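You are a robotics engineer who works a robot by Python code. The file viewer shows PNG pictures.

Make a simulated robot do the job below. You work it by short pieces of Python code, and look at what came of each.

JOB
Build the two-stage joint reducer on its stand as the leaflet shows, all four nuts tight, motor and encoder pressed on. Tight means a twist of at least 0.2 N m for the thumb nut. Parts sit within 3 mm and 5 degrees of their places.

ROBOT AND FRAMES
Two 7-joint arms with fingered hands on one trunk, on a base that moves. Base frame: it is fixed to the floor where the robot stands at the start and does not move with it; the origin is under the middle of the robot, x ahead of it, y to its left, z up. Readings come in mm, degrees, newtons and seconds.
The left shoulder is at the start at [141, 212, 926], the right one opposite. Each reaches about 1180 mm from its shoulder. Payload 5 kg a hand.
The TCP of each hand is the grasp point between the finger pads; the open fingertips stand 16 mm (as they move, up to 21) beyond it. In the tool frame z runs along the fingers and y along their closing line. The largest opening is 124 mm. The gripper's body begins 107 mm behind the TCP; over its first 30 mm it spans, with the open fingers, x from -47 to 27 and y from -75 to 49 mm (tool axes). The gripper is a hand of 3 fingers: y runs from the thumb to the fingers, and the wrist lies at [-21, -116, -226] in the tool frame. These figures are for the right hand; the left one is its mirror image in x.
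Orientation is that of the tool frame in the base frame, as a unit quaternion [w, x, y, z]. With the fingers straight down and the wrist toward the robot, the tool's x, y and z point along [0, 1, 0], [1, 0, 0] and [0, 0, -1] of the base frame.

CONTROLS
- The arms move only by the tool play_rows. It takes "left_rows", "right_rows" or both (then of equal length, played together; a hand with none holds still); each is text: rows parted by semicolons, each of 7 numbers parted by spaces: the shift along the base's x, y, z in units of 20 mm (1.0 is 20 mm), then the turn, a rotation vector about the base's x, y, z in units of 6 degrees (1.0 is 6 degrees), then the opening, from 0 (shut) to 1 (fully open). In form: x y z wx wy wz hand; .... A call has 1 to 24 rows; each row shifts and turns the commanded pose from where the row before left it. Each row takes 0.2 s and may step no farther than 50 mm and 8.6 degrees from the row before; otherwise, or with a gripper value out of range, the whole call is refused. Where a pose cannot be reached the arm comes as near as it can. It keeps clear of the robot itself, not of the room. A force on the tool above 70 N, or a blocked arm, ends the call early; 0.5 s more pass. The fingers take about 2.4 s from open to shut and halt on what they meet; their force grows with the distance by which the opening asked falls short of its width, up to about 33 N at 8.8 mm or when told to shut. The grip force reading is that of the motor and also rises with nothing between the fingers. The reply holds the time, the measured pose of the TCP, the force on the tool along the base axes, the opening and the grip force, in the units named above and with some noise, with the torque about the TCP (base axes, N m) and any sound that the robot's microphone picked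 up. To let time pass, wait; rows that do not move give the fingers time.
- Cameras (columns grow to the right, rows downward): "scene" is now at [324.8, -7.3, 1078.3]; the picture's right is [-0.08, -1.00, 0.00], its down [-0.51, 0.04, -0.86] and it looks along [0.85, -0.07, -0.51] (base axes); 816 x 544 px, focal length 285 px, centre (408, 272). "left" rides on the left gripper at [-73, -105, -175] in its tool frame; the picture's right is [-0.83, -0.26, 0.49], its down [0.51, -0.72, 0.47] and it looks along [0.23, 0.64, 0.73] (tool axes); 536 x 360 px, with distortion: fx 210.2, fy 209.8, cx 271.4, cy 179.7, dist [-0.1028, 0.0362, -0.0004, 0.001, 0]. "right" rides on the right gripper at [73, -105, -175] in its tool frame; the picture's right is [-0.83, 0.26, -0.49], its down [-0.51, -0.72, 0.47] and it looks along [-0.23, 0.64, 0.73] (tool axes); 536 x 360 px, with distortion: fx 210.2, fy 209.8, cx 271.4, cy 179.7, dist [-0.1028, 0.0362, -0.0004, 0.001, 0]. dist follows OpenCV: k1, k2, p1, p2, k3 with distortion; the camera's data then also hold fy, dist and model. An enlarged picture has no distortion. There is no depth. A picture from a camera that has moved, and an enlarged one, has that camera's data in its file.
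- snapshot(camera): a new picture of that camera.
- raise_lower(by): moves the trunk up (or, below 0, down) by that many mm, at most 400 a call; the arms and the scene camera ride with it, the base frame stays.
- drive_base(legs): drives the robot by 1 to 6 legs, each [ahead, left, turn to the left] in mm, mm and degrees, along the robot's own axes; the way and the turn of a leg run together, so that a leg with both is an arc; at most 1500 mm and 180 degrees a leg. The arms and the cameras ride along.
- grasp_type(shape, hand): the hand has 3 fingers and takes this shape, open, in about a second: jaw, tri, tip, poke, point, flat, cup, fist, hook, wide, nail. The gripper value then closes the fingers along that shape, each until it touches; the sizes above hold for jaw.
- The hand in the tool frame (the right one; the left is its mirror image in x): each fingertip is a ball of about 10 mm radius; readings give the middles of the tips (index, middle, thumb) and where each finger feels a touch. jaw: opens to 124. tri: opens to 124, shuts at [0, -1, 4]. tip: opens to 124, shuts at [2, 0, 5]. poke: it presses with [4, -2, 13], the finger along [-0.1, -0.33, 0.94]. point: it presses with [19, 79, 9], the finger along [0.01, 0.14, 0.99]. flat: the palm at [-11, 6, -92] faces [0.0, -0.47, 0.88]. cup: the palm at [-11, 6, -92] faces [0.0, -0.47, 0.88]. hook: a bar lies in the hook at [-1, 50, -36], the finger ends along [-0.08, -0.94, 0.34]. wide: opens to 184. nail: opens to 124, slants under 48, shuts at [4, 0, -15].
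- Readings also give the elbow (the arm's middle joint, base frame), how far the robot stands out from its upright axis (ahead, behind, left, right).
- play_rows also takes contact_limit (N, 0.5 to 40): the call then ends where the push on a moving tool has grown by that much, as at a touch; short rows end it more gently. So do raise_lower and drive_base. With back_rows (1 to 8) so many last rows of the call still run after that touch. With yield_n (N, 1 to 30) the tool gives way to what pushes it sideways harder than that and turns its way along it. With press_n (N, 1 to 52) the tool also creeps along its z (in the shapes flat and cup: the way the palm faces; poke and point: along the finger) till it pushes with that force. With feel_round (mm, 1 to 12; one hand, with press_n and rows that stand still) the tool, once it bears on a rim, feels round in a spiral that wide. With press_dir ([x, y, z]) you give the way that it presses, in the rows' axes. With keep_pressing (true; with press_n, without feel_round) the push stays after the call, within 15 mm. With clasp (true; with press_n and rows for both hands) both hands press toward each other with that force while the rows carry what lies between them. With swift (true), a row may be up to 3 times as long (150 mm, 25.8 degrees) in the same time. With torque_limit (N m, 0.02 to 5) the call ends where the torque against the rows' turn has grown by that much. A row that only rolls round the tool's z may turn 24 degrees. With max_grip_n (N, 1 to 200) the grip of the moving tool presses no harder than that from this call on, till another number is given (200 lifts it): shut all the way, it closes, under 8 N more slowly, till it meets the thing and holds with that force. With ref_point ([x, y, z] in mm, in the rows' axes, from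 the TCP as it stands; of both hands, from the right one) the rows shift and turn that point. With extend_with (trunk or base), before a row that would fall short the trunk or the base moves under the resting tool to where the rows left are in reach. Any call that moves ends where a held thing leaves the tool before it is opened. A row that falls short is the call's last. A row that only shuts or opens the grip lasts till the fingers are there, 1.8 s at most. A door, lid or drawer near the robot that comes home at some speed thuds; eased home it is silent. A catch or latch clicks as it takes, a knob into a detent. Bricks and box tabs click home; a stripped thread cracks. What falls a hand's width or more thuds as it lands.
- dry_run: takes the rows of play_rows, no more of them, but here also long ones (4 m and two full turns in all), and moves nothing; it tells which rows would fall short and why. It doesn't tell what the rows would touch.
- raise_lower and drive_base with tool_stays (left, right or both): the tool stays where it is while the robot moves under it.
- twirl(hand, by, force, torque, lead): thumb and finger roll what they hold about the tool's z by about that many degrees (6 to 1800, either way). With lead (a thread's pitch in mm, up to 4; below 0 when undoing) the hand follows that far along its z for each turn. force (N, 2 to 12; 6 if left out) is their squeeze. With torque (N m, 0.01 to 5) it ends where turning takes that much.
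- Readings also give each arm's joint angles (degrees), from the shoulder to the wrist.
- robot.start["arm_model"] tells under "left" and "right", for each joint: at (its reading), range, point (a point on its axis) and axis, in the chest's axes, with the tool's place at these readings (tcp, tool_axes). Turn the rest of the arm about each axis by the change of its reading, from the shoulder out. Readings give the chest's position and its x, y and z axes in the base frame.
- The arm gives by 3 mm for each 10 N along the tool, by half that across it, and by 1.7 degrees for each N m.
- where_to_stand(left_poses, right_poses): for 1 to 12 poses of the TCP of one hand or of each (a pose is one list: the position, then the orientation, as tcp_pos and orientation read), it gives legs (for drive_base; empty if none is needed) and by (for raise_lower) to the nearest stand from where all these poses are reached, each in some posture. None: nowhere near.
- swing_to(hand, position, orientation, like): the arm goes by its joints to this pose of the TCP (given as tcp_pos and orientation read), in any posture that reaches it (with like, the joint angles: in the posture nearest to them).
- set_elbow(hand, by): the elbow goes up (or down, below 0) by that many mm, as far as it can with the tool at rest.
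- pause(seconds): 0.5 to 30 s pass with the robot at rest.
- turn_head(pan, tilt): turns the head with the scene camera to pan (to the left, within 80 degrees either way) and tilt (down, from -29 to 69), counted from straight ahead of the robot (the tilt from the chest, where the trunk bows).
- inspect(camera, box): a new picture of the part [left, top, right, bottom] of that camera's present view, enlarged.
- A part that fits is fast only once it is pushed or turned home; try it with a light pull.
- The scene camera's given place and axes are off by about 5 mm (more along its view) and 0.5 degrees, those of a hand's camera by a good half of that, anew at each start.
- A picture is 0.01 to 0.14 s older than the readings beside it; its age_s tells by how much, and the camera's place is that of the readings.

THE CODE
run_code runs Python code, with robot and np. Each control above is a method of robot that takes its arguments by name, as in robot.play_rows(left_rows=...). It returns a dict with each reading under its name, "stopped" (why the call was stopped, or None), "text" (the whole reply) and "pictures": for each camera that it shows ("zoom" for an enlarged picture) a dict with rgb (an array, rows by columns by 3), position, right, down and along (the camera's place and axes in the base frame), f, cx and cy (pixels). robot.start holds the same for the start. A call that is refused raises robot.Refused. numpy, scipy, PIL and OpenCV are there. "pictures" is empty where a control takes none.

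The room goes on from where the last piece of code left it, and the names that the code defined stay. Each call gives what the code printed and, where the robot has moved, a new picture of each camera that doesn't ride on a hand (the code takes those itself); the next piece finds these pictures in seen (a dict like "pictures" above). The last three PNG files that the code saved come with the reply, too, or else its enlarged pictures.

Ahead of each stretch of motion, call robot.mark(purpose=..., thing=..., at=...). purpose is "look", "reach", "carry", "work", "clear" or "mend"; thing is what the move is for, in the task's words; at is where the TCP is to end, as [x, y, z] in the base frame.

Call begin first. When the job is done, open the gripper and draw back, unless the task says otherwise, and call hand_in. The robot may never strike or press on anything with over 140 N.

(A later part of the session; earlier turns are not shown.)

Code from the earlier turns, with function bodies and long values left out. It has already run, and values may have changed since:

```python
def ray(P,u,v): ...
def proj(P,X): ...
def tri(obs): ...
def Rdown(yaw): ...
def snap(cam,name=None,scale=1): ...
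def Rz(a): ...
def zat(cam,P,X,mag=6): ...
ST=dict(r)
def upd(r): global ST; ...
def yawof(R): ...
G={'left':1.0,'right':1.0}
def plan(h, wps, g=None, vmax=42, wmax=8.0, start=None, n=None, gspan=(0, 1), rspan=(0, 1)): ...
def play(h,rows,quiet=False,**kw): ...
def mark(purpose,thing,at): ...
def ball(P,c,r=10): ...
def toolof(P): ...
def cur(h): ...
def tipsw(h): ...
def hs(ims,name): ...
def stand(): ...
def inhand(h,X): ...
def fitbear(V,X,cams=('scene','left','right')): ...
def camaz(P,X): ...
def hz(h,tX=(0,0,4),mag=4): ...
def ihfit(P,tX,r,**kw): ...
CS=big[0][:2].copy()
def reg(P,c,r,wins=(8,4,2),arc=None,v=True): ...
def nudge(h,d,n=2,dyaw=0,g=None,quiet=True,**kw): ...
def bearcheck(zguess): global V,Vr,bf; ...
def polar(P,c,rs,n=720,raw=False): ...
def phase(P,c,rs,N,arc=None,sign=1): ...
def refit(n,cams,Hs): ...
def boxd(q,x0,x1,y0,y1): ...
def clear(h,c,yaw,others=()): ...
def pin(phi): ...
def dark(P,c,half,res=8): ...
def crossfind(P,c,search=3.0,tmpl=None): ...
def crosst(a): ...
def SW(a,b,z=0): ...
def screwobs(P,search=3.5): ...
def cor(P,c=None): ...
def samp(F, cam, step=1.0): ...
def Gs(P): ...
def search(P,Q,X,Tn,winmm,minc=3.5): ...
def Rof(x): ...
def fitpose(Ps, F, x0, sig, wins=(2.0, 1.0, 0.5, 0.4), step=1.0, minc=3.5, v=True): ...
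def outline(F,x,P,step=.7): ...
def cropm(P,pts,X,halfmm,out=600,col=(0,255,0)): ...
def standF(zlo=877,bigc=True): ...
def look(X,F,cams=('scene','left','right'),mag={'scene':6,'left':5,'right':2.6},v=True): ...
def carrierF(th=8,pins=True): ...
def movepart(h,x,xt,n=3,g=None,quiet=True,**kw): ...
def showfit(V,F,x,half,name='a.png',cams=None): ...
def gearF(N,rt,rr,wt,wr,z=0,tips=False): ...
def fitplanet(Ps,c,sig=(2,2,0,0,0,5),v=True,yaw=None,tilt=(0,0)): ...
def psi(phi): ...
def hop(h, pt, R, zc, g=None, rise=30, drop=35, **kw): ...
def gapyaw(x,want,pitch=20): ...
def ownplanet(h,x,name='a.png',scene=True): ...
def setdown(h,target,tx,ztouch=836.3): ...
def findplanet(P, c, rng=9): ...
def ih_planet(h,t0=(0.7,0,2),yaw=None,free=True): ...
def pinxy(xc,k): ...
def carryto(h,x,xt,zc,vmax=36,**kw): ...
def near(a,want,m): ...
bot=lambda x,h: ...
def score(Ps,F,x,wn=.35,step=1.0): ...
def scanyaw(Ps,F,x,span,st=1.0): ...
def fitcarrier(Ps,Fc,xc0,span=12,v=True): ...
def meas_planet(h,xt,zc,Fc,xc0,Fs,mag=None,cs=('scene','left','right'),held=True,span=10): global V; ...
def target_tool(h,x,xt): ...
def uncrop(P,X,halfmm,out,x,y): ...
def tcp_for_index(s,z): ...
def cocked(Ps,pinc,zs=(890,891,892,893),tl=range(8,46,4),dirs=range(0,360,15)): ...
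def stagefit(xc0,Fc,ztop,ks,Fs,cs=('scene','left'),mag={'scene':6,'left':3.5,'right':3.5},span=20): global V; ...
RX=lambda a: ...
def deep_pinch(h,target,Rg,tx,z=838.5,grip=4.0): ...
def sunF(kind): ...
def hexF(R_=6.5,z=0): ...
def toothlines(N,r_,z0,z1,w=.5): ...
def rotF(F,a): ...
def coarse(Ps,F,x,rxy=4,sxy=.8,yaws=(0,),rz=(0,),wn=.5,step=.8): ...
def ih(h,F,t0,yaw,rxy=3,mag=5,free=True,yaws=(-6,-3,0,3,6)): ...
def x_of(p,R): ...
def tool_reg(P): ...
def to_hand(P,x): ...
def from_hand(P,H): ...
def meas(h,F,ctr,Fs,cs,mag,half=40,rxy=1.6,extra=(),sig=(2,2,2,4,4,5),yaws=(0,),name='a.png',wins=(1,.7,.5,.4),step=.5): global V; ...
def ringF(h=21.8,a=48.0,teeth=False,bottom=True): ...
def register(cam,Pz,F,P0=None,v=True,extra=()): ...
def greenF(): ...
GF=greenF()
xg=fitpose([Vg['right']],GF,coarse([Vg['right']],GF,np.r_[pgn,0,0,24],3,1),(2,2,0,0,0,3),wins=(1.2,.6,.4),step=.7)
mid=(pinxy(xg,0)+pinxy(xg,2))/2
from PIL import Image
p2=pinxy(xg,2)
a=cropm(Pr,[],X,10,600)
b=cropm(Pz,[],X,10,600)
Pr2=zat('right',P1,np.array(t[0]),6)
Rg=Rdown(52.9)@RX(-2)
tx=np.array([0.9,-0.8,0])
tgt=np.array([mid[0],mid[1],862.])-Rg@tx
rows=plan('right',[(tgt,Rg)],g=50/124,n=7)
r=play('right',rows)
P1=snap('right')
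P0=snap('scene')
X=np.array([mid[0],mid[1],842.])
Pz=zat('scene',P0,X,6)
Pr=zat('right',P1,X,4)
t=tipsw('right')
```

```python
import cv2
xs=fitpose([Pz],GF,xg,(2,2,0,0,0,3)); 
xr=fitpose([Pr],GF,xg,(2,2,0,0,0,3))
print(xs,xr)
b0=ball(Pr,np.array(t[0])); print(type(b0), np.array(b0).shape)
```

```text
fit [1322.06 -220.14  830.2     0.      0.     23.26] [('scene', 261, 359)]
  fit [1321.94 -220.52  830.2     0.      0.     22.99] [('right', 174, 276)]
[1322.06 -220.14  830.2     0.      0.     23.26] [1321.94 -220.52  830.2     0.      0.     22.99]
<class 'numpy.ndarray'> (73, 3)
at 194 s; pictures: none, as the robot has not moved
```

```python
def balls_img(Ps,cs,half=14,rs=(9.7,10.2),name='a.png'):
    ims=[]
    for P in Ps:
        row=[cropm(P,list(ball(P,np.array(c),r)[::2])+[np.array(c)],np.array(c),half,450) for c,r in zip(cs,rs)]
        ims.append(np.hstack(row))
    Image.fromarray(np.vstack(ims)).save(name)
# pixel guesses
ui=uncrop(Pz,X,60,900,185,328); ut=uncrop(Pz,X,60,900,740,403)
print(ui,ut)
ci=tri([(Pz,*ui),(Pr,645/2,117/2)]); print(ci)
ci=np.array(ci[0] if isinstance(ci,tuple) else ci)
tp,Rt=toolof(P1)
ft=np.array(ST['right_fingertips'])
print('idx in tool',Rt.T@(ci-tp), ft[0])
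ct=ci+Rt@(ft[2]-ft[0])
balls_img([Pz,Pr],[ci,ct])
print(ci,ct)
```

```text
({'position': array([ 804.21,  306.7 , 1306.77]), 'right': array([-0.41, -0.91, -0.01]), 'down': array([-0.47,  0.22, -0.86]), 'along': array([ 0.78, -0.35, -0.52]), 'f': 1703.5, 'cx': -142.0, 'cy': 203.3, 'age_s': 0.091, 'rgb': array([[[163, 159, 154],
        [163, 159, 155],
        [164, 159, 155],
        ...,
        [ 52,  44,  44],
        [ 52,  44,  43],
        [ 52,  45,  42]],

       [[162, 159, 154],
        [164, 161, 156],
        [163, 159, 155],
        ...,
        [ 52,  44,  44],
        [ 52,  44,  43],
        [ 52,  44,  42]],

       [[164, 159, 155],
        [163, 159, 155],
        [163, 159, 155],
        ...,
        [ 51,  44,  43],
        [ 53,  45,  44],
        [ 52,  44,  42]],

       ...,

       [[137, 118,  89],
        [138, 118,  89],
        [138, 117,  89],
        ...,
        [129, 111,  82],
        [130, 112,  82],
        [130, 112,  82]],

       [[138, 119,  89],
        [138, 118,  89],
        [138, 117,  88],
        ...,
        [130, 111,  82],
        [131, 112,  83],
        [130, 112,  82]],

       [[138, 119,  89],
        [138, 118,  88],
        [137, 116,  88],
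        ...,
        [132, 112,  82],
        [131, 112,  81],
        [132, 112,  82]]], shape=(544, 816, 3), dtype=uint8), 'cam': 'scene', '_g': array([[[162.89, 159.09, 154.28],
        [163.25, 159.25, 154.92],
        [163.8 , 159.2 , 155.36],
        ...,
        [ 52.17,  44.18,  43.57],
        [ 52.01,  44.18,  42.99],
        [ 52.  ,  44.6 ,  42.24]],

       [[162.84, 159.24, 154.51],
        [163.29, 159.65, 155.16],
        [163.33, 159.17, 155.21],
        ...,
        [ 52.  ,  44.07,  43.5 ],
        [ 52.09,  44.18,  43.08],
        [ 52.06,  44.22,  42.29]],

       [[163.33, 158.93, 154.71],
        [163.2 , 159.24, 155.07],
        [163.11, 159.21, 155.2 ],
        ...,
        [ 52.04,  44.24,  43.47],
        [ 52.57,  44.65,  43.41],
        [ 52.53,  44.39,  42.73]],

       ...,

       [[137.72, 118.66,  89.32],
        [137.92, 117.99,  89.04],
        [137.98, 117.45,  88.76],
        ...,
        [129.44, 111.21,  82.25],
        [129.8 , 111.67,  82.12],
        [129.84, 111.94,  82.03]],

       [[137.85, 118.62,  88.96],
        [137.91, 117.92,  88.71],
        [137.82, 117.22,  88.36],
        ...,
        [130.34, 111.33,  82.12],
        [130.58, 111.82,  82.2 ],
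        [130.49, 111.99,  82.08]],

       [[137.98, 118.75,  88.82],
        [137.83, 117.83,  88.34],
        [137.38, 116.66,  87.94],
        ...,
        [131.42, 111.65,  81.89],
        [131.23, 111.94,  81.68],
        [131.43, 112.  ,  81.88]]], shape=(544, 816, 3))}, np.float64(339.08843319134417), np.float64(240.71578144224907)) ({'position': array([ 804.21,  306.7 , 1306.77]), 'right': array([-0.41, -0.91, -0.01]), 'down': array([-0.47,  0.22, -0.86]), 'along': array([ 0.78, -0.35, -0.52]), 'f': 1703.5, 'cx': -142.0, 'cy': 203.3, 'age_s': 0.091, 'rgb': array([[[163, 159, 154],
        [163, 159, 155],
        [164, 159, 155],
        ...,
        [ 52,  44,  44],
        [ 52,  44,  43],
        [ 52,  45,  42]],

       [[162, 159, 154],
        [164, 161, 156],
        [163, 159, 155],
        ...,
        [ 52,  44,  44],
        [ 52,  44,  43],
        [ 52,  44,  42]],

       [[164, 159, 155],
        [163, 159, 155],
        [163, 159, 155],
        ...,
        [ 51,  44,  43],
        [ 53,  45,  44],
        [ 52,  44,  42]],

       ...,

       [[137, 118,  89],
        [138, 118,  89],
        [138, 117,  89],
        ...,
        [129, 111,  82],
        [130, 112,  82],
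        [130, 112,  82]],

       [[138, 119,  89],
        [138, 118,  89],
        [138, 117,  88],
        ...,
        [130, 111,  82],
        [131, 112,  83],
        [130, 112,  82]],

       [[138, 119,  89],
        [138, 118,  88],
        [137, 116,  88],
        ...,
        [132, 112,  82],
        [131, 112,  81],
        [132, 112,  82]]], shape=(544, 816, 3), dtype=uint8), 'cam': 'scene', '_g': array([[[162.89, 159.09, 154.28],
        [163.25, 159.25, 154.92],
        [163.8 , 159.2 , 155.36],
        ...,
        [ 52.17,  44.18,  43.57],
        [ 52.01,  44.18,  42.99],
        [ 52.  ,  44.6 ,  42.24]],

       [[162.84, 159.24, 154.51],
        [163.29, 159.65, 155.16],
        [163.33, 159.17, 155.21],
        ...,
        [ 52.  ,  44.07,  43.5 ],
        [ 52.09,  44.18,  43.08],
        [ 52.06,  44.22,  42.29]],

       [[163.33, 158.93, 154.71],
        [163.2 , 159.24, 155.07],
        [163.11, 159.21, 155.2 ],
        ...,
        [ 52.04,  44.24,  43.47],
        [ 52.57,  44.65,  43.41],
        [ 52.53,  44.39,  42.73]],

       ...,

       [[137.72, 118.66,  89.32],
        [137.92, 117.99,  89.04],
        [137.98, 117.45,  88.76],
        ...,
        [129.44, 111.21,  82.25],
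        [129.8 , 111.67,  82.12],
        [129.84, 111.94,  82.03]],

       [[137.85, 118.62,  88.96],
        [137.91, 117.92,  88.71],
        [137.82, 117.22,  88.36],
        ...,
        [130.34, 111.33,  82.12],
        [130.58, 111.82,  82.2 ],
        [130.49, 111.99,  82.08]],

       [[137.98, 118.75,  88.82],
        [137.83, 117.83,  88.34],
        [137.38, 116.66,  87.94],
        ...,
        [131.42, 111.65,  81.89],
        [131.23, 111.94,  81.68],
        [131.43, 112.  ,  81.88]]], shape=(544, 816, 3))}, np.float64(489.4093685830742), np.float64(261.02942136005043))
Traceback (most recent call last):
  File "code109", line 10, in <module>
    ci=tri([(Pz,*ui),(Pr,645/2,117/2)]); print(ci)
  File "code5", line 25, in tri
    for P,u,v in obs:
        ^^^^^
ValueError: too many values to unpack (expected 3)
at 194 s; pictures: none, as the robot has not moved
```

```python
def shiftP(P,d):
    Q=dict(P); Q['position']=np.array(P['position'])+d; return Q
Pz2=shiftP(Pz,xr[:3]-xs[:3])
ci=tri([(Pz2,ui[1],ui[2]),(Pr,645/2,117/2)]); print(ci)
ci=np.array(ci[0] if isinstance(ci,tuple) else ci)
tp,Rt=toolof(P1)
ft=np.array(ST['right_fingertips'])
print('idx in tool',Rt.T@(ci-tp), ft[0])
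ct=ci+Rt@(ft[2]-ft[0])
balls_img([Pz2,Pr],[ci,ct])
print(ci,ct)
```

```text
(array([1344.84, -200.7 ,  864.35]), [0.3, 0.3])
idx in tool [ 5.32 27.57 -7.77] [-1.1 34.9  4.8]
[1344.84 -200.7   864.35] [1301.89 -256.35  862.95]
at 194 s; pictures: a.png
```

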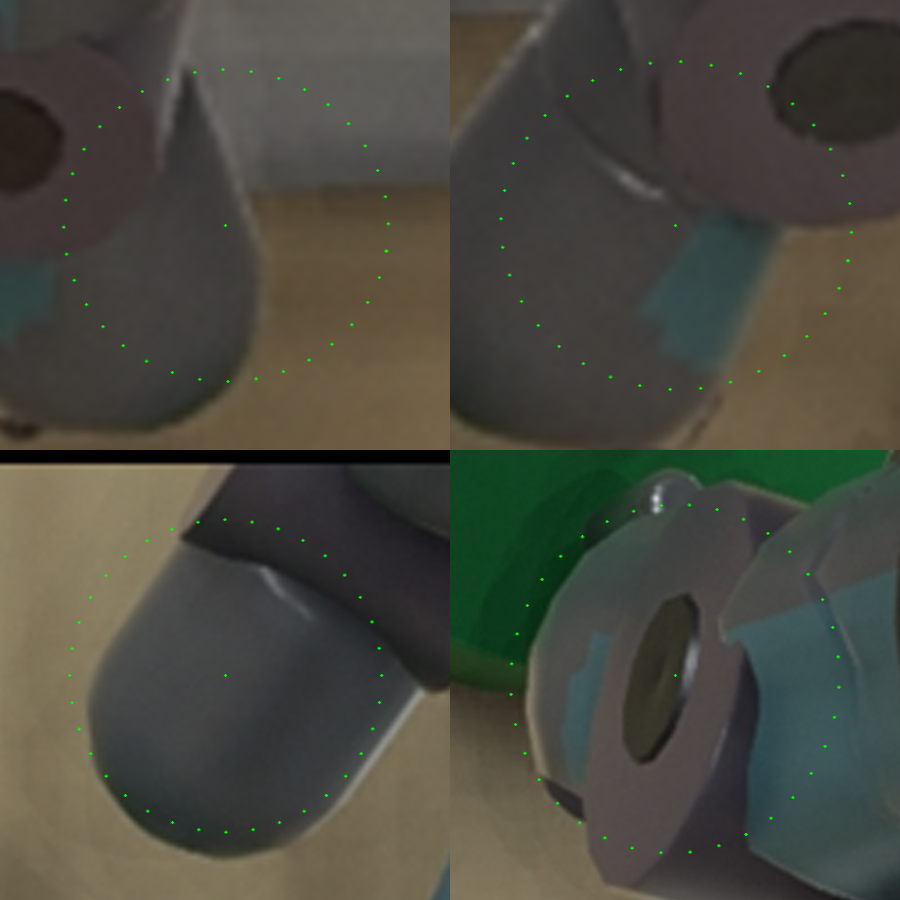

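```python
print(proj(Pz2,ci),ui[1:],proj(Pr,ci),Pr['rgb'].shape)
print(proj(Pz,X),proj(Pr,X))
print(ray(Pr,322.5,58.5))
import dis
dis.dis(cropm)
```

```text
[339.41 241.21] (np.float64(339.08843319134417), np.float64(240.71578144224907)) [323.49  57.99] (357, 536, 3)
[395.36 281.27] [271.05 185.25]
(array([1207.1, -270.4, 1027. ]), array([ 0.61,  0.31, -0.73]))
 68           RESUME                   0

 69           LOAD_GLOBAL              1 (cor + NULL)
              LOAD_FAST                0 (P)
              CALL                     1
              STORE_FAST_LOAD_FAST    99 (Q, halfmm)
              LOAD_FAST                6 (Q)
              LOAD_CONST               1 ('f')
              BINARY_SUBSCR
              BINARY_OP                5 (*)
              LOAD_GLOBAL              2 (np)
              LOAD_ATTR                5 (array + NULL|self)
              LOAD_FAST                2 (X)
              CALL                     1
              LOAD_FAST                6 (Q)
              LOAD_CONST               2 ('position')
              BINARY_SUBSCR
              BINARY_OP               10 (-)
              LOAD_FAST                6 (Q)
              LOAD_CONST               3 ('along')
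              BINARY_SUBSCR
              BINARY_OP                4 (@)
              BINARY_OP               11 (/)
              STORE_FAST               7 (half)
              LOAD_GLOBAL              7 (proj + NULL)
              LOAD_FAST_LOAD_FAST     98 (Q, X)
              CALL                     2
              STORE_FAST_LOAD_FAST   132 (c, out)
              LOAD_CONST               4 (2)
              LOAD_FAST                7 (half)
              BINARY_OP                5 (*)
              BINARY_OP               11 (/)
              STORE_FAST               9 (k)

 70           LOAD_GLOBAL              2 (np)
              LOAD_ATTR                5 (array + NULL|self)
              LOAD_CONST               5 (1)
              LOAD_FAST                9 (k)
              BINARY_OP               11 (/)
              LOAD_CONST               6 (0)
              LOAD_FAST                8 (c)
              LOAD_CONST               6 (0)
              BINARY_SUBSCR
              LOAD_FAST                7 (half)
              BINARY_OP               10 (-)
              BUILD_LIST               3
              LOAD_CONST               6 (0)
              LOAD_CONST               5 (1)
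              LOAD_FAST                9 (k)
              BINARY_OP               11 (/)
              LOAD_FAST                8 (c)
              LOAD_CONST               5 (1)
              BINARY_SUBSCR
              LOAD_FAST                7 (half)
              BINARY_OP               10 (-)
              BUILD_LIST               3
              BUILD_LIST               2
              CALL                     1
              STORE_FAST              10 (M)
              LOAD_GLOBAL              8 (cv2)
              LOAD_ATTR               11 (warpAffine + NULL|self)
              LOAD_FAST                0 (P)
              LOAD_CONST               7 ('rgb')
              BINARY_SUBSCR
              LOAD_FAST_LOAD_FAST    164 (M, out)
              LOAD_FAST                4 (out)
              BUILD_TUPLE              2
              LOAD_GLOBAL              8 (cv2)
              LOAD_ATTR               12 (INTER_CUBIC)
              LOAD_GLOBAL              8 (cv2)
              LOAD_ATTR               14 (WARP_INVERSE_MAP)
              BINARY_OP                7 (|)
              LOAD_CONST               8 (('flags',))
              CALL_KW                  4
              STORE_FAST              11 (im)

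 71           LOAD_FAST                1 (pts)
              POP_JUMP_IF_NONE       196 (to L9)
              LOAD_GLOBAL             17 (len + NULL)
              LOAD_FAST                1 (pts)
              CALL                     1
              TO_BOOL
              POP_JUMP_IF_FALSE      180 (to L9)

 72           LOAD_GLOBAL              2 (np)
              LOAD_ATTR               19 (atleast_2d + NULL|self)
              LOAD_GLOBAL              7 (proj + NULL)
              LOAD_FAST_LOAD_FAST     97 (Q, pts)
              CALL                     2
              CALL                     1
              LOAD_FAST_LOAD_FAST    135 (c, half)
              BINARY_OP               10 (-)
              BINARY_OP               10 (-)
              LOAD_FAST                9 (k)
              BINARY_OP                5 (*)
              GET_ITER
      L1:     FOR_ITER               138 (to L8)
              STORE_FAST              12 (q)

 73           LOAD_CONST               6 (0)
              LOAD_FAST               12 (q)
              LOAD_CONST               6 (0)
              BINARY_SUBSCR
              SWAP                     2
              COPY                     2
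              COMPARE_OP              18 (bool(<))
              POP_JUMP_IF_FALSE        8 (to L3)
              LOAD_FAST                4 (out)
              COMPARE_OP              18 (bool(<))
              POP_JUMP_IF_TRUE         2 (to L2)
              JUMP_BACKWARD           21 (to L1)
      L2:     JUMP_FORWARD             3 (to L4)
      L3:     POP_TOP
              JUMP_BACKWARD           25 (to L1)
      L4:     LOAD_CONST               6 (0)
              LOAD_FAST               12 (q)
              LOAD_CONST               5 (1)
              BINARY_SUBSCR
              SWAP                     2
              COPY                     2
              COMPARE_OP              18 (bool(<))
              POP_JUMP_IF_FALSE        8 (to L6)
              LOAD_FAST                4 (out)
              COMPARE_OP              18 (bool(<))
              POP_JUMP_IF_TRUE         2 (to L5)
              JUMP_BACKWARD           43 (to L1)
      L5:     JUMP_FORWARD             3 (to L7)
      L6:     POP_TOP
              JUMP_BACKWARD           47 (to L1)
      L7:     LOAD_GLOBAL              8 (cv2)
              LOAD_ATTR               21 (circle + NULL|self)
              LOAD_FAST               11 (im)
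              LOAD_GLOBAL             23 (int + NULL)
              LOAD_GLOBAL             25 (round + NULL)
              LOAD_FAST               12 (q)
              LOAD_CONST               6 (0)
              BINARY_SUBSCR
              LOAD_CONST               9 (16)
              BINARY_OP                5 (*)
              CALL                     1
              CALL                     1
              LOAD_GLOBAL             23 (int + NULL)
              LOAD_GLOBAL             25 (round + NULL)
              LOAD_FAST               12 (q)
              LOAD_CONST               5 (1)
              BINARY_SUBSCR
              LOAD_CONST               9 (16)
              BINARY_OP                5 (*)
              CALL                     1
              CALL                     1
              BUILD_TUPLE              2
              LOAD_CONST              10 (14)
              LOAD_FAST                5 (col)
              LOAD_CONST              11 (-1)
              LOAD_GLOBAL              8 (cv2)
              LOAD_ATTR               26 (LINE_AA)
              LOAD_CONST              12 (4)
              CALL                     7
              POP_TOP
              JUMP_BACKWARD          140 (to L1)

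 72   L8:     END_FOR
              POP_TOP

 74   L9:     LOAD_FAST               11 (im)
              RETURN_VALUE
at 194 s; pictures: none, as the robot has not moved
```

```python
ci=tri([(cor(Pz2),ui[1],ui[2]),(cor(Pr),645/2,117/2*357/360)]); print(ci)
ci=np.array(ci[0])
print('idx in tool',Rt.T@(ci-tp), ft[0])
ct=ci+Rt@(ft[2]-ft[0])
balls_img([Pz2,Pr],[ci,ct])
print(ci,ct)
def ball(P,c,r=10):
    Q=cor(P); d=np.array(c)-Q['position']; d/=np.linalg.norm(d)
    a=np.cross(d,[0,0,1.]); a/=np.linalg.norm(a); b=np.cross(d,a)
    th=np.radians(np.arange(0,361,5))
    return np.array(c)+r*(np.outer(np.cos(th),a)+np.outer(np.sin(th),b))
```

```text
(array([1352.51, -199.73,  855.23]), [1.01, 1.01])
idx in tool [-0.21 32.62  1.54] [-1.1 34.9  4.8]
[1352.51 -199.73  855.23] [1309.56 -255.39  853.84]
at 194 s; pictures: a.png
```

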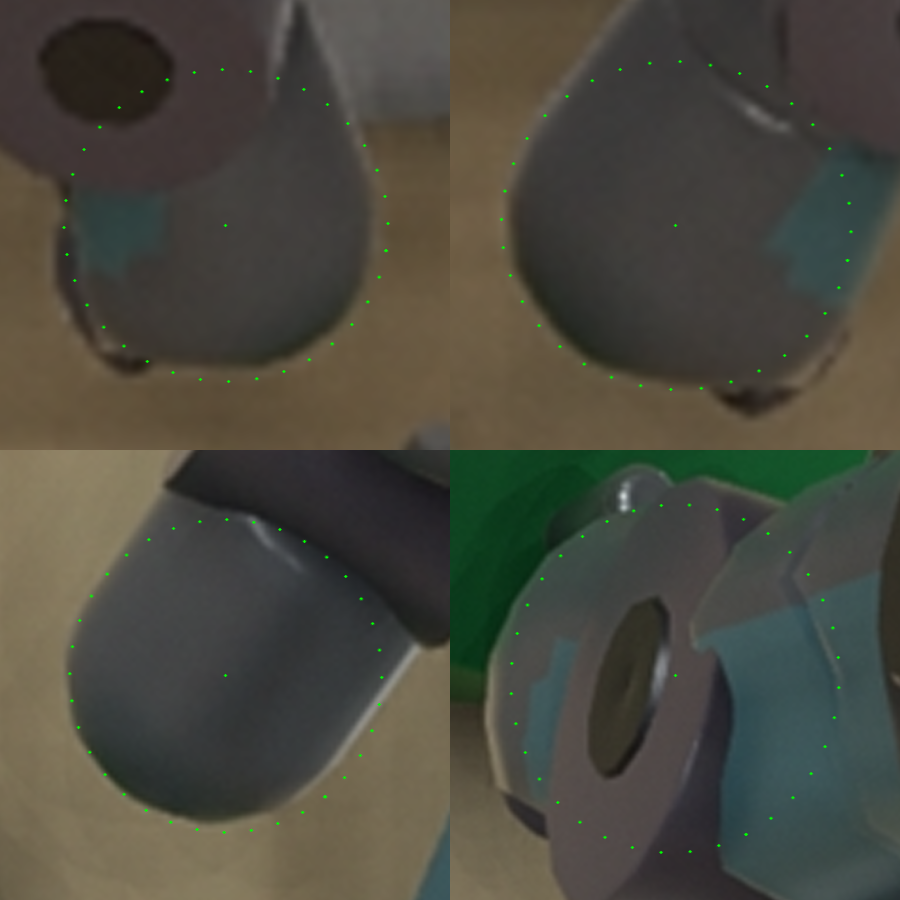

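```python
p,R=cur('right'); print(p,yawof(R))
n_=np.array([-0.799,0.602,0])
Rg=Rz(1.0)@R@RX(2)
tg=p-0.45*n_+np.array([0,0,-12.])
print(Rg[:,2])
import dis
print([ (i.opname,i.argval) for i in dis.get_instructions(cur) if i.opname.startswith('LOAD')][:30])
print([ (i.argval) for i in dis.get_instructions(nudge) if i.opname.startswith('LOAD')][:60])
print([ (i.argval) for i in dis.get_instructions(plan) if i.opname.startswith('LOAD')][:40])
print([ (i.argval) for i in dis.get_instructions(deep_pinch) if i.opname.startswith('LOAD')])
```

```text
[1332.65 -225.66  855.57] 52.91236359981495
[ 0.  0. -1.]
[('LOAD_GLOBAL', 'toolof'), ('LOAD_GLOBAL', 'snap'), ('LOAD_FAST', 'h')]
['g', 'G', 'h', 'g', 'play', 'h', 'np', 'array', 'd', 'float', 20, 'n', 0, 0, 'dyaw', 6, 'n', 'g', 'n', 'quiet', 'quiet', 'kw']
['start', 'cur', 'h', 'start', 'p0', 'wps', 'w', 'np', 'array', 'w', 0, 'float', 'wps', -1, 1, 'wps', -1, 1, 'R0_', 'np', 'r_', 0, 'np', 'cumsum', 'range', 'len', 'P', 1, 'i', 'max', 'np', 'linalg', 'norm', 'P', 'i', 1, 'P', 'i', 0.001, 'd']
['np', 'array', 'target', 0, 'target', 1, 'z', 'Rg', 'np', 'array', 'tx', 0, 'tx', 1, 0, 'play', 'h', 'plan', ('h', 'pg'), 'Rg', 4, ('n',), True, ('quiet',), 'play', 'h', (0, 0, 0, 0, 0, 0, 0), 2, 2.5, ('max_grip_n',), 'play', 'h', (0, 0, 0, 0, 0, 0, 0), 4, 6, 2.5, ('press_n', 'max_grip_n'), 'play', 'h', (0, 0, 0, 0, 0, 0, 0), 2, 'grip', ('max_grip_n',)]
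at 194 s; pictures: none, as the robot has not moved
```

```python
rows=plan('right',[(tg,Rg)],g=50/124,n=4,start=(p,R))
r=play('right',rows,contact_limit=2)
P1=snap('right'); P0=snap('scene')
X=np.array([mid[0],mid[1],838.])
Pz=zat('scene',P0,X,6); Pr=zat('right',P1,X,4.5)
xr=fitpose([Pr],GF,xg,(2,2,0,0,0,3)); xs=fitpose([Pz],GF,xg,(2,2,0,0,0,3))
Image.fromarray(cropm(Pz,[],X,60,900)).save('a.png')
Image.fromarray(Pr['rgb']).resize((1072,720)).save('b.png')
tp,Rt=toolof(P1); print(tp)
ft=np.array(ST['right_fingertips'])
off=np.array([1.3,-2.0,-3.3])
ci=tp+Rt@(ft[0]+off); ct=tp+Rt@(ft[2]+off)
print(ci,ct)
balls_img([shiftP(Pz,xr[:3]-xs[:3]),Pr],[ci,ct],half=20,rs=(9.3,10.3),name='c.png')
```

```text
t 195.0 stop: None | pos [1330.8 -228.7  845.4] yaw 54.0 z [0.001, -0.004, -1.0] F [0.2, 0.1, 0.2] T [-0.01, 0.02, -0.03] w 49.5 gf 0.1
   tips [[-1.1, 34.9, 4.8], [-12.6, -4.6, -56.5], [-0.4, -35.4, 3.6]] joints [108.0, 36.2, -62.9, 47.3, 102.8, -79.6, -68.4]
   > right joints allow a turn about the tool's z of: [210.0, -20.0]
  fit [1319.87 -221.07  830.2     0.      0.     23.13] [('right', 178, 292)]
  fit [1321.9  -220.13  830.2     0.      0.     23.2 ] [('scene', 258, 356)]
[1330.96 -226.55  844.66]
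[1350.1  -199.8   843.11] [1308.29 -256.32  844.4 ]
at 195 s; pictures: scene, a.png, b.png, c.png
```

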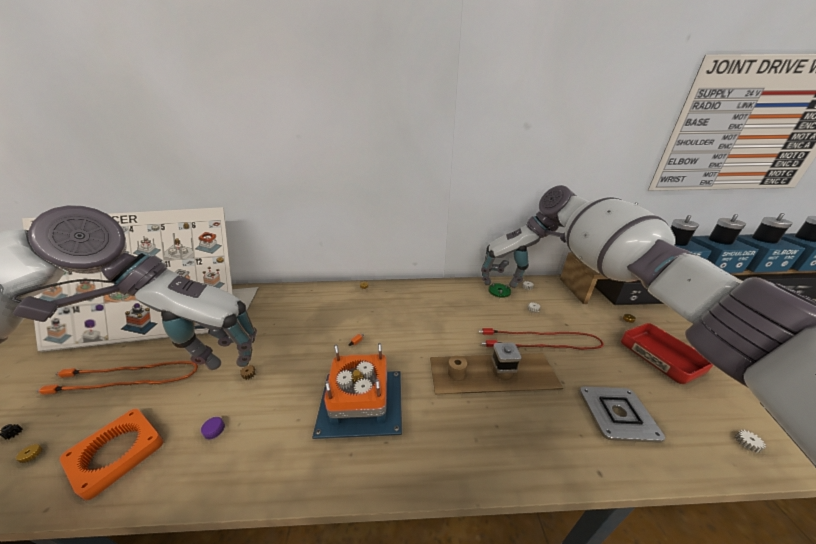

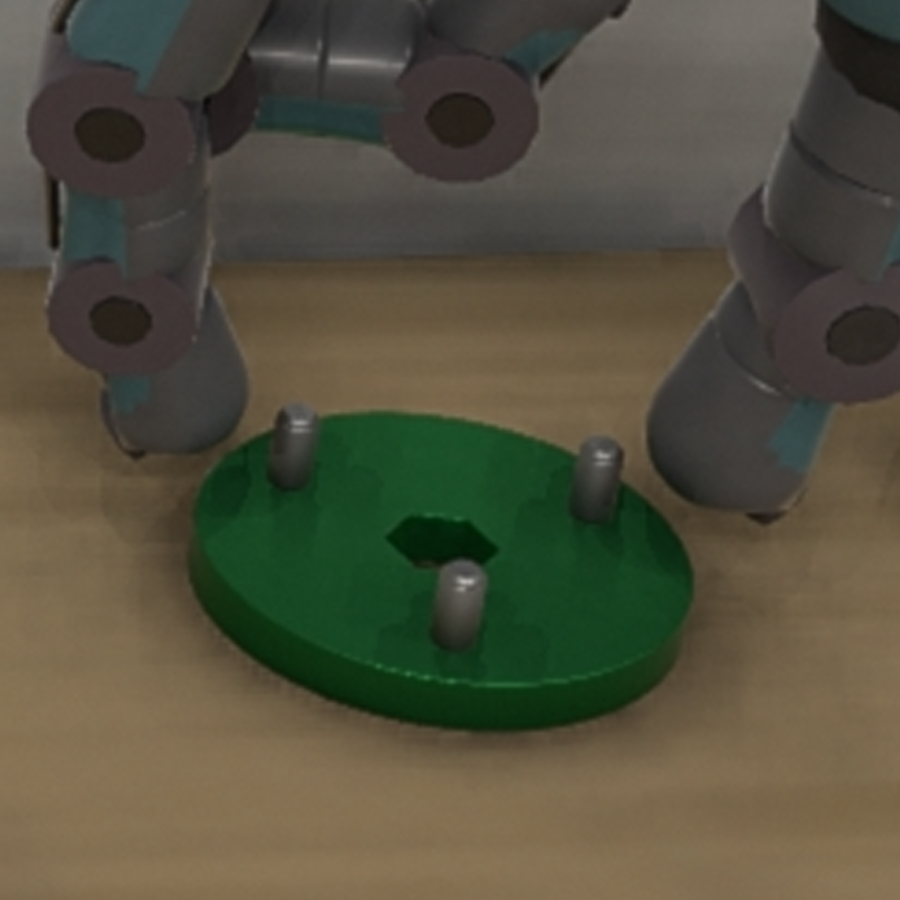

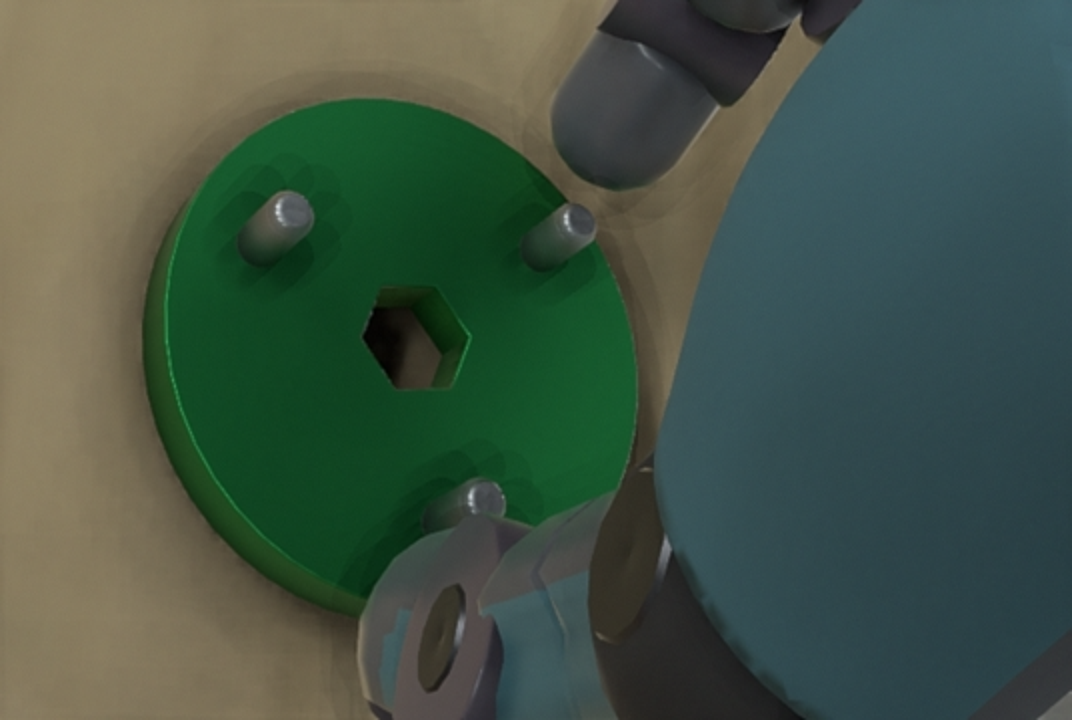

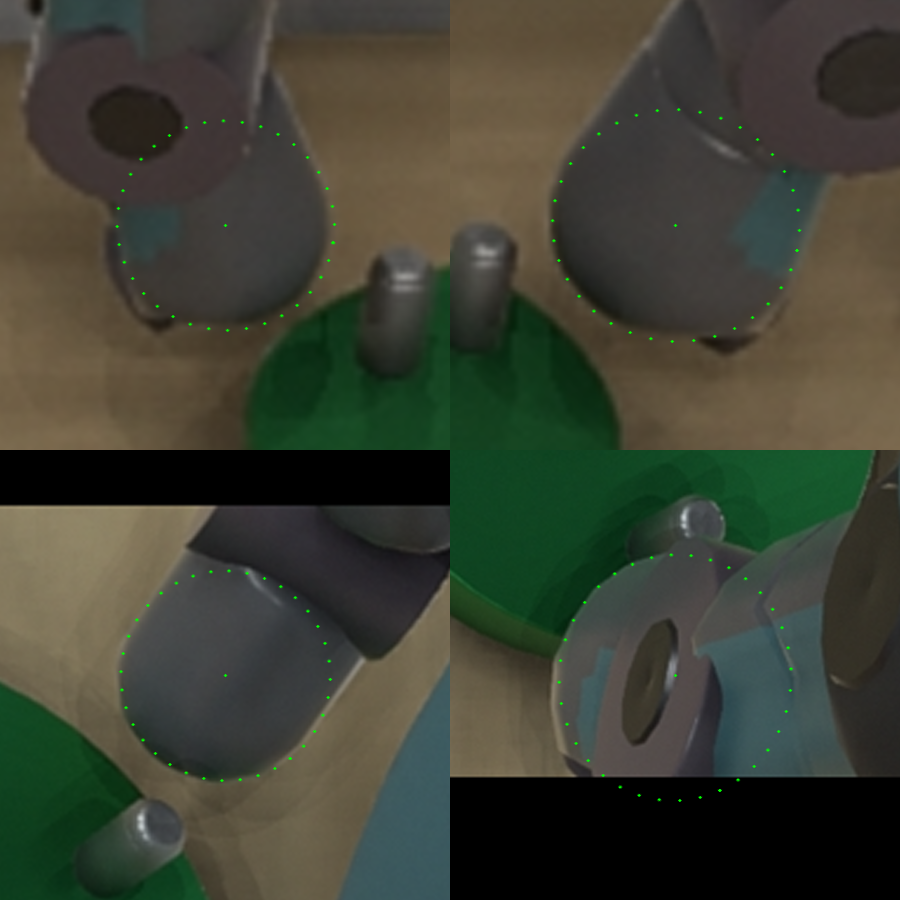

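```python
OFFR=off.copy()
r=nudge('right',[-0.2,0.15,-2.5],n=2,g=46.3/124,quiet=False)
r=nudge('right',[0,0,-3.5],n=4,contact_limit=2.5,quiet=False)
r=play('right',[[0,0,0,0,0,0,0]]*2,max_grip_n=3.5)
print(ST['text'])
P1=snap('right'); P0=snap('scene')
Pz=zat('scene',P0,X,6); Pr=zat('right',P1,X,4.5)
xr=fitpose([Pr],GF,xr,(2,2,0,0,0,3))
tp,Rt=toolof(P1); print(tp)
ft=np.array(ST['right_fingertips'])
ci=tp+Rt@(ft[0]+off); ct=tp+Rt@(ft[2]+off)
print(ci,ct)
Image.fromarray(cropm(Pz,[],X,60,900)).save('a.png')
Image.fromarray(Pr['rgb']).resize((1072,720)).save('b.png')
```

```text
t 195.7 stop: None | pos [1331.  -227.8  844.1] yaw 54.0 z [0.001, -0.004, -1.0] F [0.4, 0.5, -0.1] T [-0.04, 0.01, 0.02] w 45.4 gf 0.1
   tips [[-0.1, 32.5, 4.9], [-12.2, -4.5, -57.1], [0.3, -33.6, 3.6]] joints [107.9, 36.2, -62.9, 47.3, 102.8, -79.5, -68.5]
   > right joints allow a turn about the tool's z of: [210.0, -20.0]
t 197.3 stop: stopped in row 4 (right hand): the force on the tool changed by as much as was asked; the commanded pose now lies on the row's line, as far along as the tool got | pos [1331.3 -227.9  841.3] yaw 54.0 z [0.001, -0.004, -1.0] F [-0.9, 0.0, 1.1] T [0.0, -0.02, 0.01] w 45.4 gf 0.1
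   tips [[-0.1, 32.5, 4.9], [-12.2, -4.5, -57.1], [0.3, -33.6, 3.6]] joints [107.6, 36.2, -62.7, 47.6, 102.6, -79.3, -68.5]
   > right_touch: [[2.1, 29.9, 13.1], -, [0.7, -28.2, 11.9]]
   > right joints allow a turn about the tool's z of: [210.0, -20.0]
   > stopped in row 4 (right hand): the force on the tool changed by as much as was asked; the commanded pose now lies on the row's line, as far along as the tool got
t 198.2 stop: None | pos [1331.5 -228.7  841.9] yaw 54.0 z [0.004, -0.001, -1.0] F [0.5, -1.7, 3.2] T [0.12, -0.07, 0.01] w 40.9 gf 3.5
   tips [[1.9, 28.8, 5.0], [-13.4, -5.4, -58.7], [-0.5, -33.4, 3.5]] joints [107.6, 36.2, -62.6, 47.6, 102.7, -79.3, -68.5]
   > left_mean force: [-0.1, -0.29, -0.03]
   > right_mean force: [0.33, -0.46, 2.32]
   > right_touch: [[1.4, 25.2, 10.2], -, [-0.2, -25.1, 4.7]]
   > right joints allow a turn about the tool's z of: [210.0, -20.0]
time_s: 198.2
left_tcp_pos: [1246.3, 450.0, 920.4]
left_orientation: [0.0, 0.992, -0.129, 0.0]
left_ft_force: [0.0, 0.2, 0.0]
left_mean force: [-0.1, -0.29, -0.03]
left_ft_torque: [0.01, -0.02, -0.02]
left_grip_width: 27.3
left_finger_force: 0.1
left_shape: tip
left_fingertips: [[-1.9, 22.6, 5.3], [12.9, -4.1, -56.8], [-0.4, -22.6, 3.1]]
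left_joint angles: [102.5, 69.6, -64.3, 111.2, 112.1, -72.3, -47.6]
left_elbow: [1044.0, 917.1, 1089.8]
right_tcp_pos: [1331.5, -228.7, 841.9]
right_orientation: [0.002, 0.309, 0.951, 0.0]
right_ft_force: [0.5, -1.7, 3.2]
right_mean force: [0.33, -0.46, 2.32]
right_ft_torque: [0.12, -0.07, 0.01]
right_grip_width: 40.9
right_finger_force: 3.5
right_shape: tip
right_fingertips: [[1.9, 28.8, 5.0], [-13.4, -5.4, -58.7], [-0.5, -33.4, 3.5]]
right_touch: [[1.4, 25.2, 10.2], -, [-0.2, -25.1, 4.7]]
right_joint angles: [107.6, 36.2, -62.6, 47.6, 102.7, -79.3, -68.5]
right_elbow: [853.5, -206.7, 1047.8]
right joints allow a turn about the tool's z of: [210.0, -20.0]
trunk travel left (down, up): [-334.0, 230.0]
robot x, y, heading: [560.2, 398.6, -19.9]
stands out: [982.0, 288.0, 737.0, 578.0]
chest position: [629.4, 374.3, 1153.3]
chest axes: [[0.7854, -0.2842, -0.5499], [0.3402, 0.9404, -0.0001], [0.5172, -0.187, 0.8352]]
head pan, tilt: [-4.5, 31.0]
  fit [1321.2  -219.8   830.2     0.      0.     23.14] [('right', 238, 271)]
[1331.83 -224.39  841.7 ]
[1344.96 -200.81  840.06] [1310.42 -252.59  841.41]
at 198 s; pictures: scene, a.png, b.png
```

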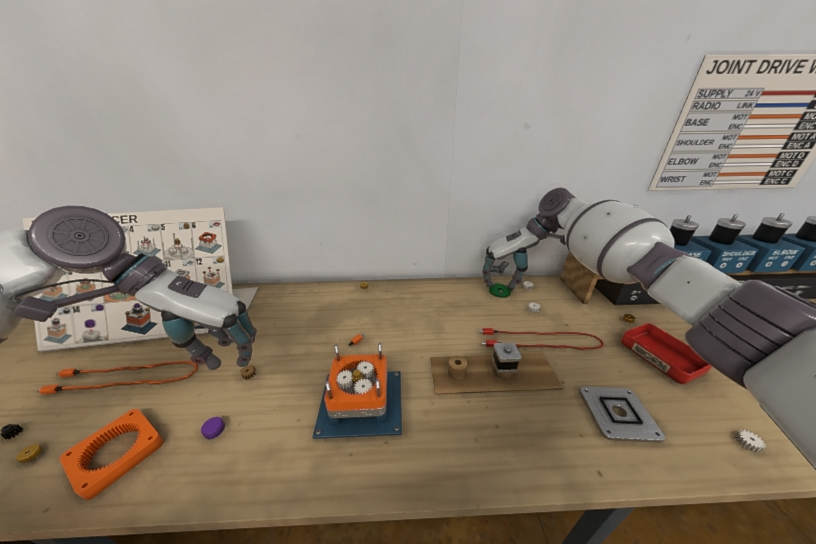

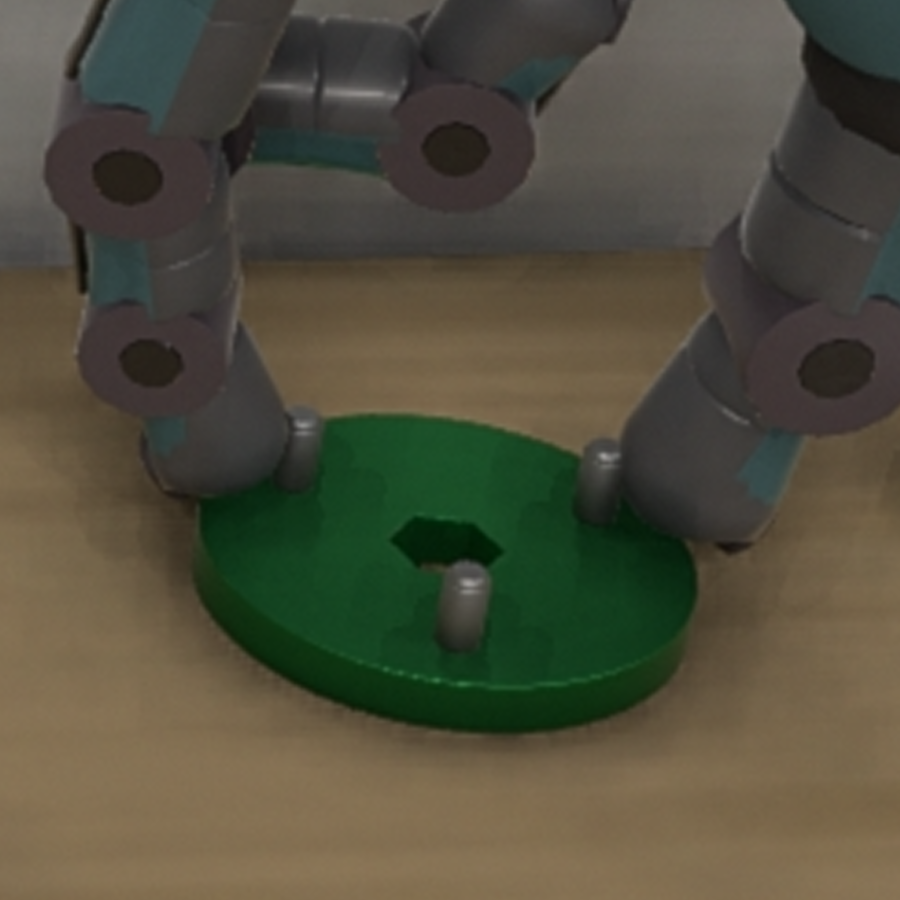

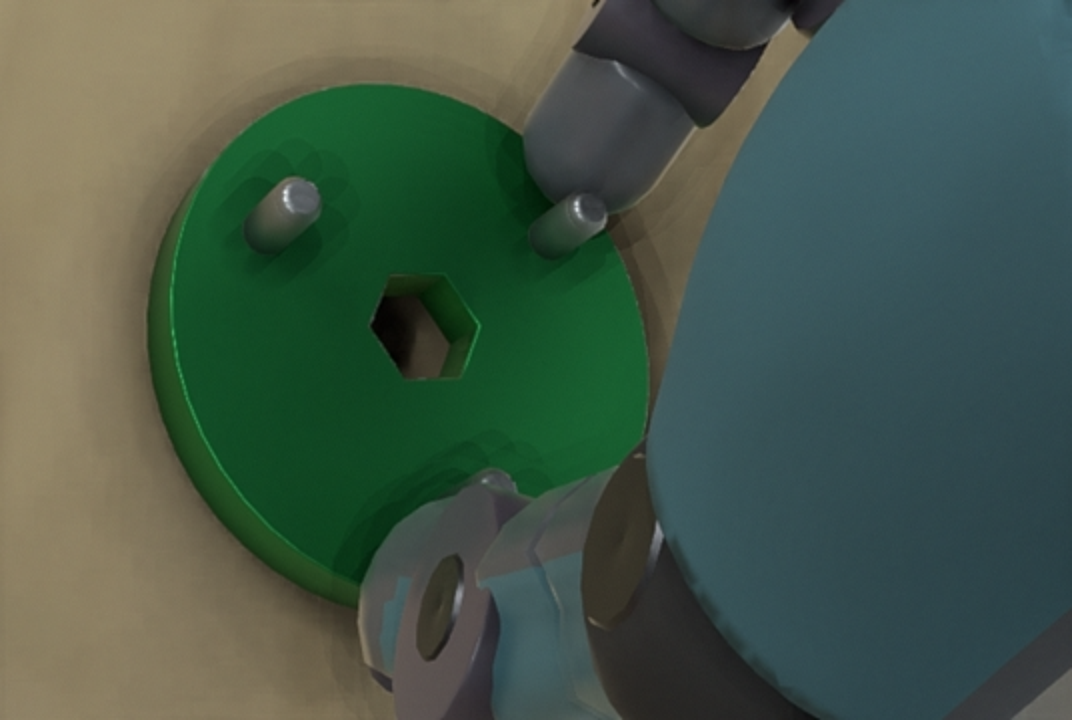

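```python
print([ (i.argval) for i in dis.get_instructions(look) if i.opname.startswith('LOAD')])
print([ (i.argval) for i in dis.get_instructions(meas) if i.opname.startswith('LOAD')])
print([ (i.argval) for i in dis.get_instructions(standF) if i.opname.startswith('LOAD')])
FS2=standF(898,False)
C=np.array([CS[0],CS[1],900.])
L=look(C,FS2,cams=('scene','left'),mag={'scene':6,'left':3.5})
print(type(L), L.keys() if isinstance(L,dict) else len(L))
```

```text
['cams', 'snap', 'c', 'isinstance', 'mag', 'dict', ('mag', 'c'), 'mag', 'zat', ('c', 'P0'), ('X', 'm'), 'register', ('c', 'z'), ('F', 'P0'), 'v', ('z', 'out'), 'c', ('P0', 'out'), 'c', '0', 'out']
['look', ('ctr', 'Fs'), ('cs', 'mag'), False, ('cams', 'mag', 'v'), 'cs', 'c', 'V', 'c', 'from_hand', 'V', 'h', 'HELD', 'h', 'rxy', 'coarse', 'V', 'h', 'F', ('x', 'rxy'), 'yaws', ('yaws',), 'len', 'cs', 1, 'cor', 'V', 'h', 'x', None, 3, 'Q', 'position', 'd', 'abs', 'd', 2, 'max', 'np', 'arange', -3, 3.1, 0.5, 'k', 'np', 'r_', 'x', None, 3, 'd', 'k', 'x', 3, None, 'F', 'Ps', <code object <lambda> at 0x7f895568ee20, file "code90", line 19>, ('key',), 'fitpose', 'Ps', 'F', ('x', 'sig'), ('wins', 'step'), ('wins', 'step'), 'to_hand', 'V', 'h', 'x', 'HELD', 'h', 'print', '  in hand', 'HELD', 'h', 0, 'dc', 'V', 'h', 'dc', None, 3, 'hs', 'cs', 'c', 'f', 'y', 'cropm', 'V', 'c', 'np', 'vstack', 'outline', 'F', 'x', 'V', 'c', 0.6, 'extra', 'f', 'y', 'outline', 'f', 'y', 'V', 'c', 1.2, ('ctr', 'half'), 'len', 'cs', 3, 700, 600, 'name', 'x']
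[(1, -1), 'a', 'b', (1, -1), 'cyl', 'SW', 'a', 38.85, 'b', 38.85, None, 2, 'RSTUD', 'zlo', 932, 'bigc', 'F', 'append', 'circ', 'CS', 'ZH', 'big', 0, 3, 'F']
  reg scene [ 0.99  0.12 -0.75 -0.    0.01 -0.06] screws [0.09, 0.05, 0.03] edges [(259, 269)]
  reg left [ 0.55 -0.91  2.94 -0.    0.02 -0.07] screws [0.02, 0.07, 0.12] edges [(141, 267)]
<class 'dict'> dict_keys(['scene', 'scene0', 'left', 'left0'])
at 198 s; pictures: 1169_zoom.png, 1170_zoom.png, 1171_zoom.png
```

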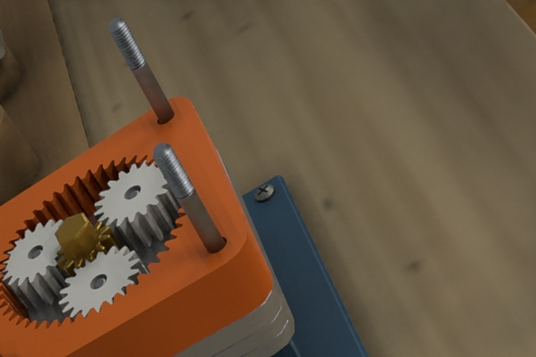

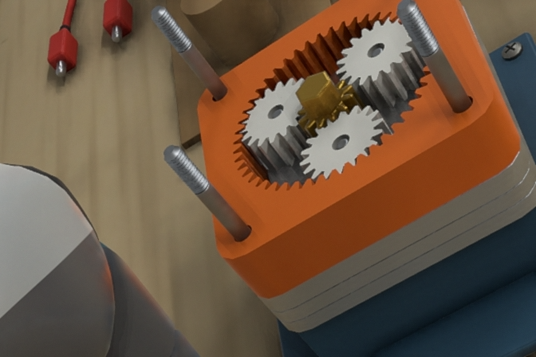

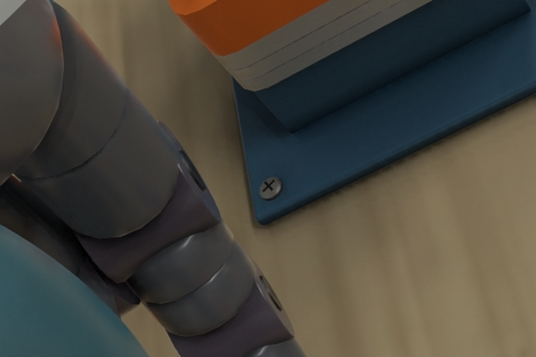

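```python
Ps=[L['scene'],L['left']]
HX=hexF(6.5)
x0=np.array([CS[0]+0.5,CS[1],903.7,0,0,75.])
x1=coarse(Ps,HX,x0,rxy=2.4,sxy=0.4,yaws=(-12,-8,-4,0,4,8,12)); print(x1)
xh=fitpose(Ps,HX,x1,(1,1,1,0,0,5),wins=(0.8,0.5,0.4),step=0.4)
print(xh, xh[:2]-CS[:2])
hs([cropm(P,outline(HX,xh,P,0.6),xh[:3],16,600) for P in Ps],'a.png')
```

```text
[1145.51  253.04  903.7     0.      0.     79.  ]
  fit [1145.28  252.93  903.61    0.      0.     77.46] [('scene', 49, 76), ('left', 46, 96)]
[1145.28  252.93  903.61    0.      0.     77.46] [ 1.87 -0.11]
at 198 s; pictures: a.png
```

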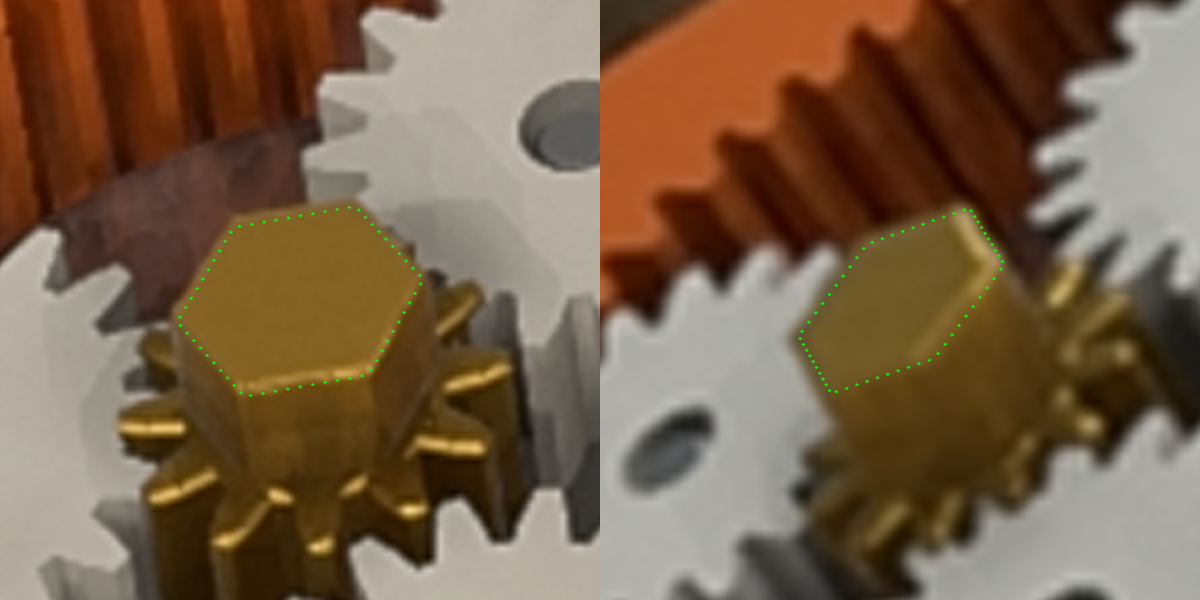

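```python
HH=hexF(7.3)
xx=fitpose([Pr],HH,np.r_[xr[:3],0,0,54.],(0.5,0.5,0,0,0,5),wins=(0.8,0.5,0.4),step=0.4); print(xx, xx[5]-xr[5])
DH=xx[5]-xr[5]
p,R=cur('right')
ax=R[:,0]; w=np.degrees(cv2.Rodrigues(R@RX(-1.2)@R.T)[0].ravel())/6
rows=[[0,0,0,*(w/2),0]]*2+[[0,0,0,0,0,0,0]]*1
r=play('right',rows,press_n=5,max_grip_n=3)
r=play('right',[[0,0,0,0,0,0,0]]*1,max_grip_n=3.5)
mark('carry','green carrier',[1152,245,905])
r=play('right',[[0,0,0.15,0,0,0,0],[0,0,0.3,0,0,0,0],[0,0,0.25,0,0,0,0]])
def ihG(x0,mag=4.5):
    P1=snap('right'); tp,Rt=toolof(P1)
    Pr=zat('right',P1,x0[:3]+np.array([8,-6,6]),mag)
    x=coarse([Pr],GF,x0,rxy=2.4,sxy=0.8,rz=(-4,-2,0,2))
    x=fitpose([Pr],GF,x,(3,3,3,8,8,4))
    print('tool frame',Rt.T@(x[:3]-tp),'normal',Rt.T@Rof(x)[:,2])
    Image.fromarray(cropm(Pr,outline(GF,x,Pr,1.0),x[:3],45,900)).save('b.png')
    return x,Pr
x0=xr.copy(); x0[2]+=12.5
print('before',Rt.T@(xr[:3]-tp))
xl,Pr=ihG(x0)
```

```text
fit [1321.32 -219.71  830.2     0.      0.     53.97] [('right', 101, 108)]
[1321.32 -219.71  830.2     0.      0.     53.97] 30.82745553168916
t 199.0 stop: None | pos [1331.2 -228.8  841.5] yaw 53.9 z [0.013, 0.015, -1.0] F [0.7, -0.9, 3.4] T [-0.02, 0.0, -0.02] w 41.2 gf 3.1
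   tips [[1.9, 28.8, 5.0], [-13.2, -3.7, -64.7], [-0.1, -32.8, 2.2]] joints [107.1, 36.4, -62.0, 47.4, 103.4, -79.1, -69.1]
   > right_touch: [[1.3, 25.3, 9.2], -, [-0.3, -26.1, 7.2]]
   > right joints allow a turn about the tool's z of: [210.0, -20.0]
t 199.6 stop: None | pos [1331.2 -228.8  841.7] yaw 54.0 z [0.013, 0.013, -1.0] F [-0.4, -1.5, 3.7] T [-0.07, 0.03, -0.01] w 40.2 gf 4.0
   tips [[1.9, 28.8, 5.0], [-13.2, -3.7, -64.7], [0.4, -32.1, 4.6]] joints [107.2, 36.4, -62.0, 47.4, 103.3, -79.2, -69.0]
   > left_mean force: [0.17, 0.35, 0.14]
   > right_mean force: [-0.07, -1.12, 4.6]
   > right_touch: [[0.8, 23.4, 7.6], -, [-0.1, -25.8, 6.8]]
   > right joints allow a turn about the tool's z of: [210.0, -20.0]
t 200.6 stop: None | pos [1331.  -227.4  853.3] yaw 54.0 z [0.013, 0.015, -1.0] F [-0.3, -0.4, -0.1] T [0.0, -0.01, -0.01] w 39.3 gf 3.7
   tips [[1.9, 28.8, 5.0], [-13.1, -4.1, -65.5], [0.4, -32.1, 4.6]] joints [107.8, 36.6, -61.7, 48.0, 103.1, -79.9, -68.2]
   > right_touch: [[1.2, 23.0, 7.4], -, [0.5, -23.4, 5.0]]
   > right joints allow a turn about the tool's z of: [210.0, -20.0]
before [11.32 -2.55 11.47]
  fit [1321.02 -220.18  839.71   -3.79   -3.61   23.  ] [('right', 183, 250)]
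tool frame [10.77 -1.61 12.78] normal [ 0.09  0.04 -1.  ]
at 201 s; pictures: scene, b.png
```

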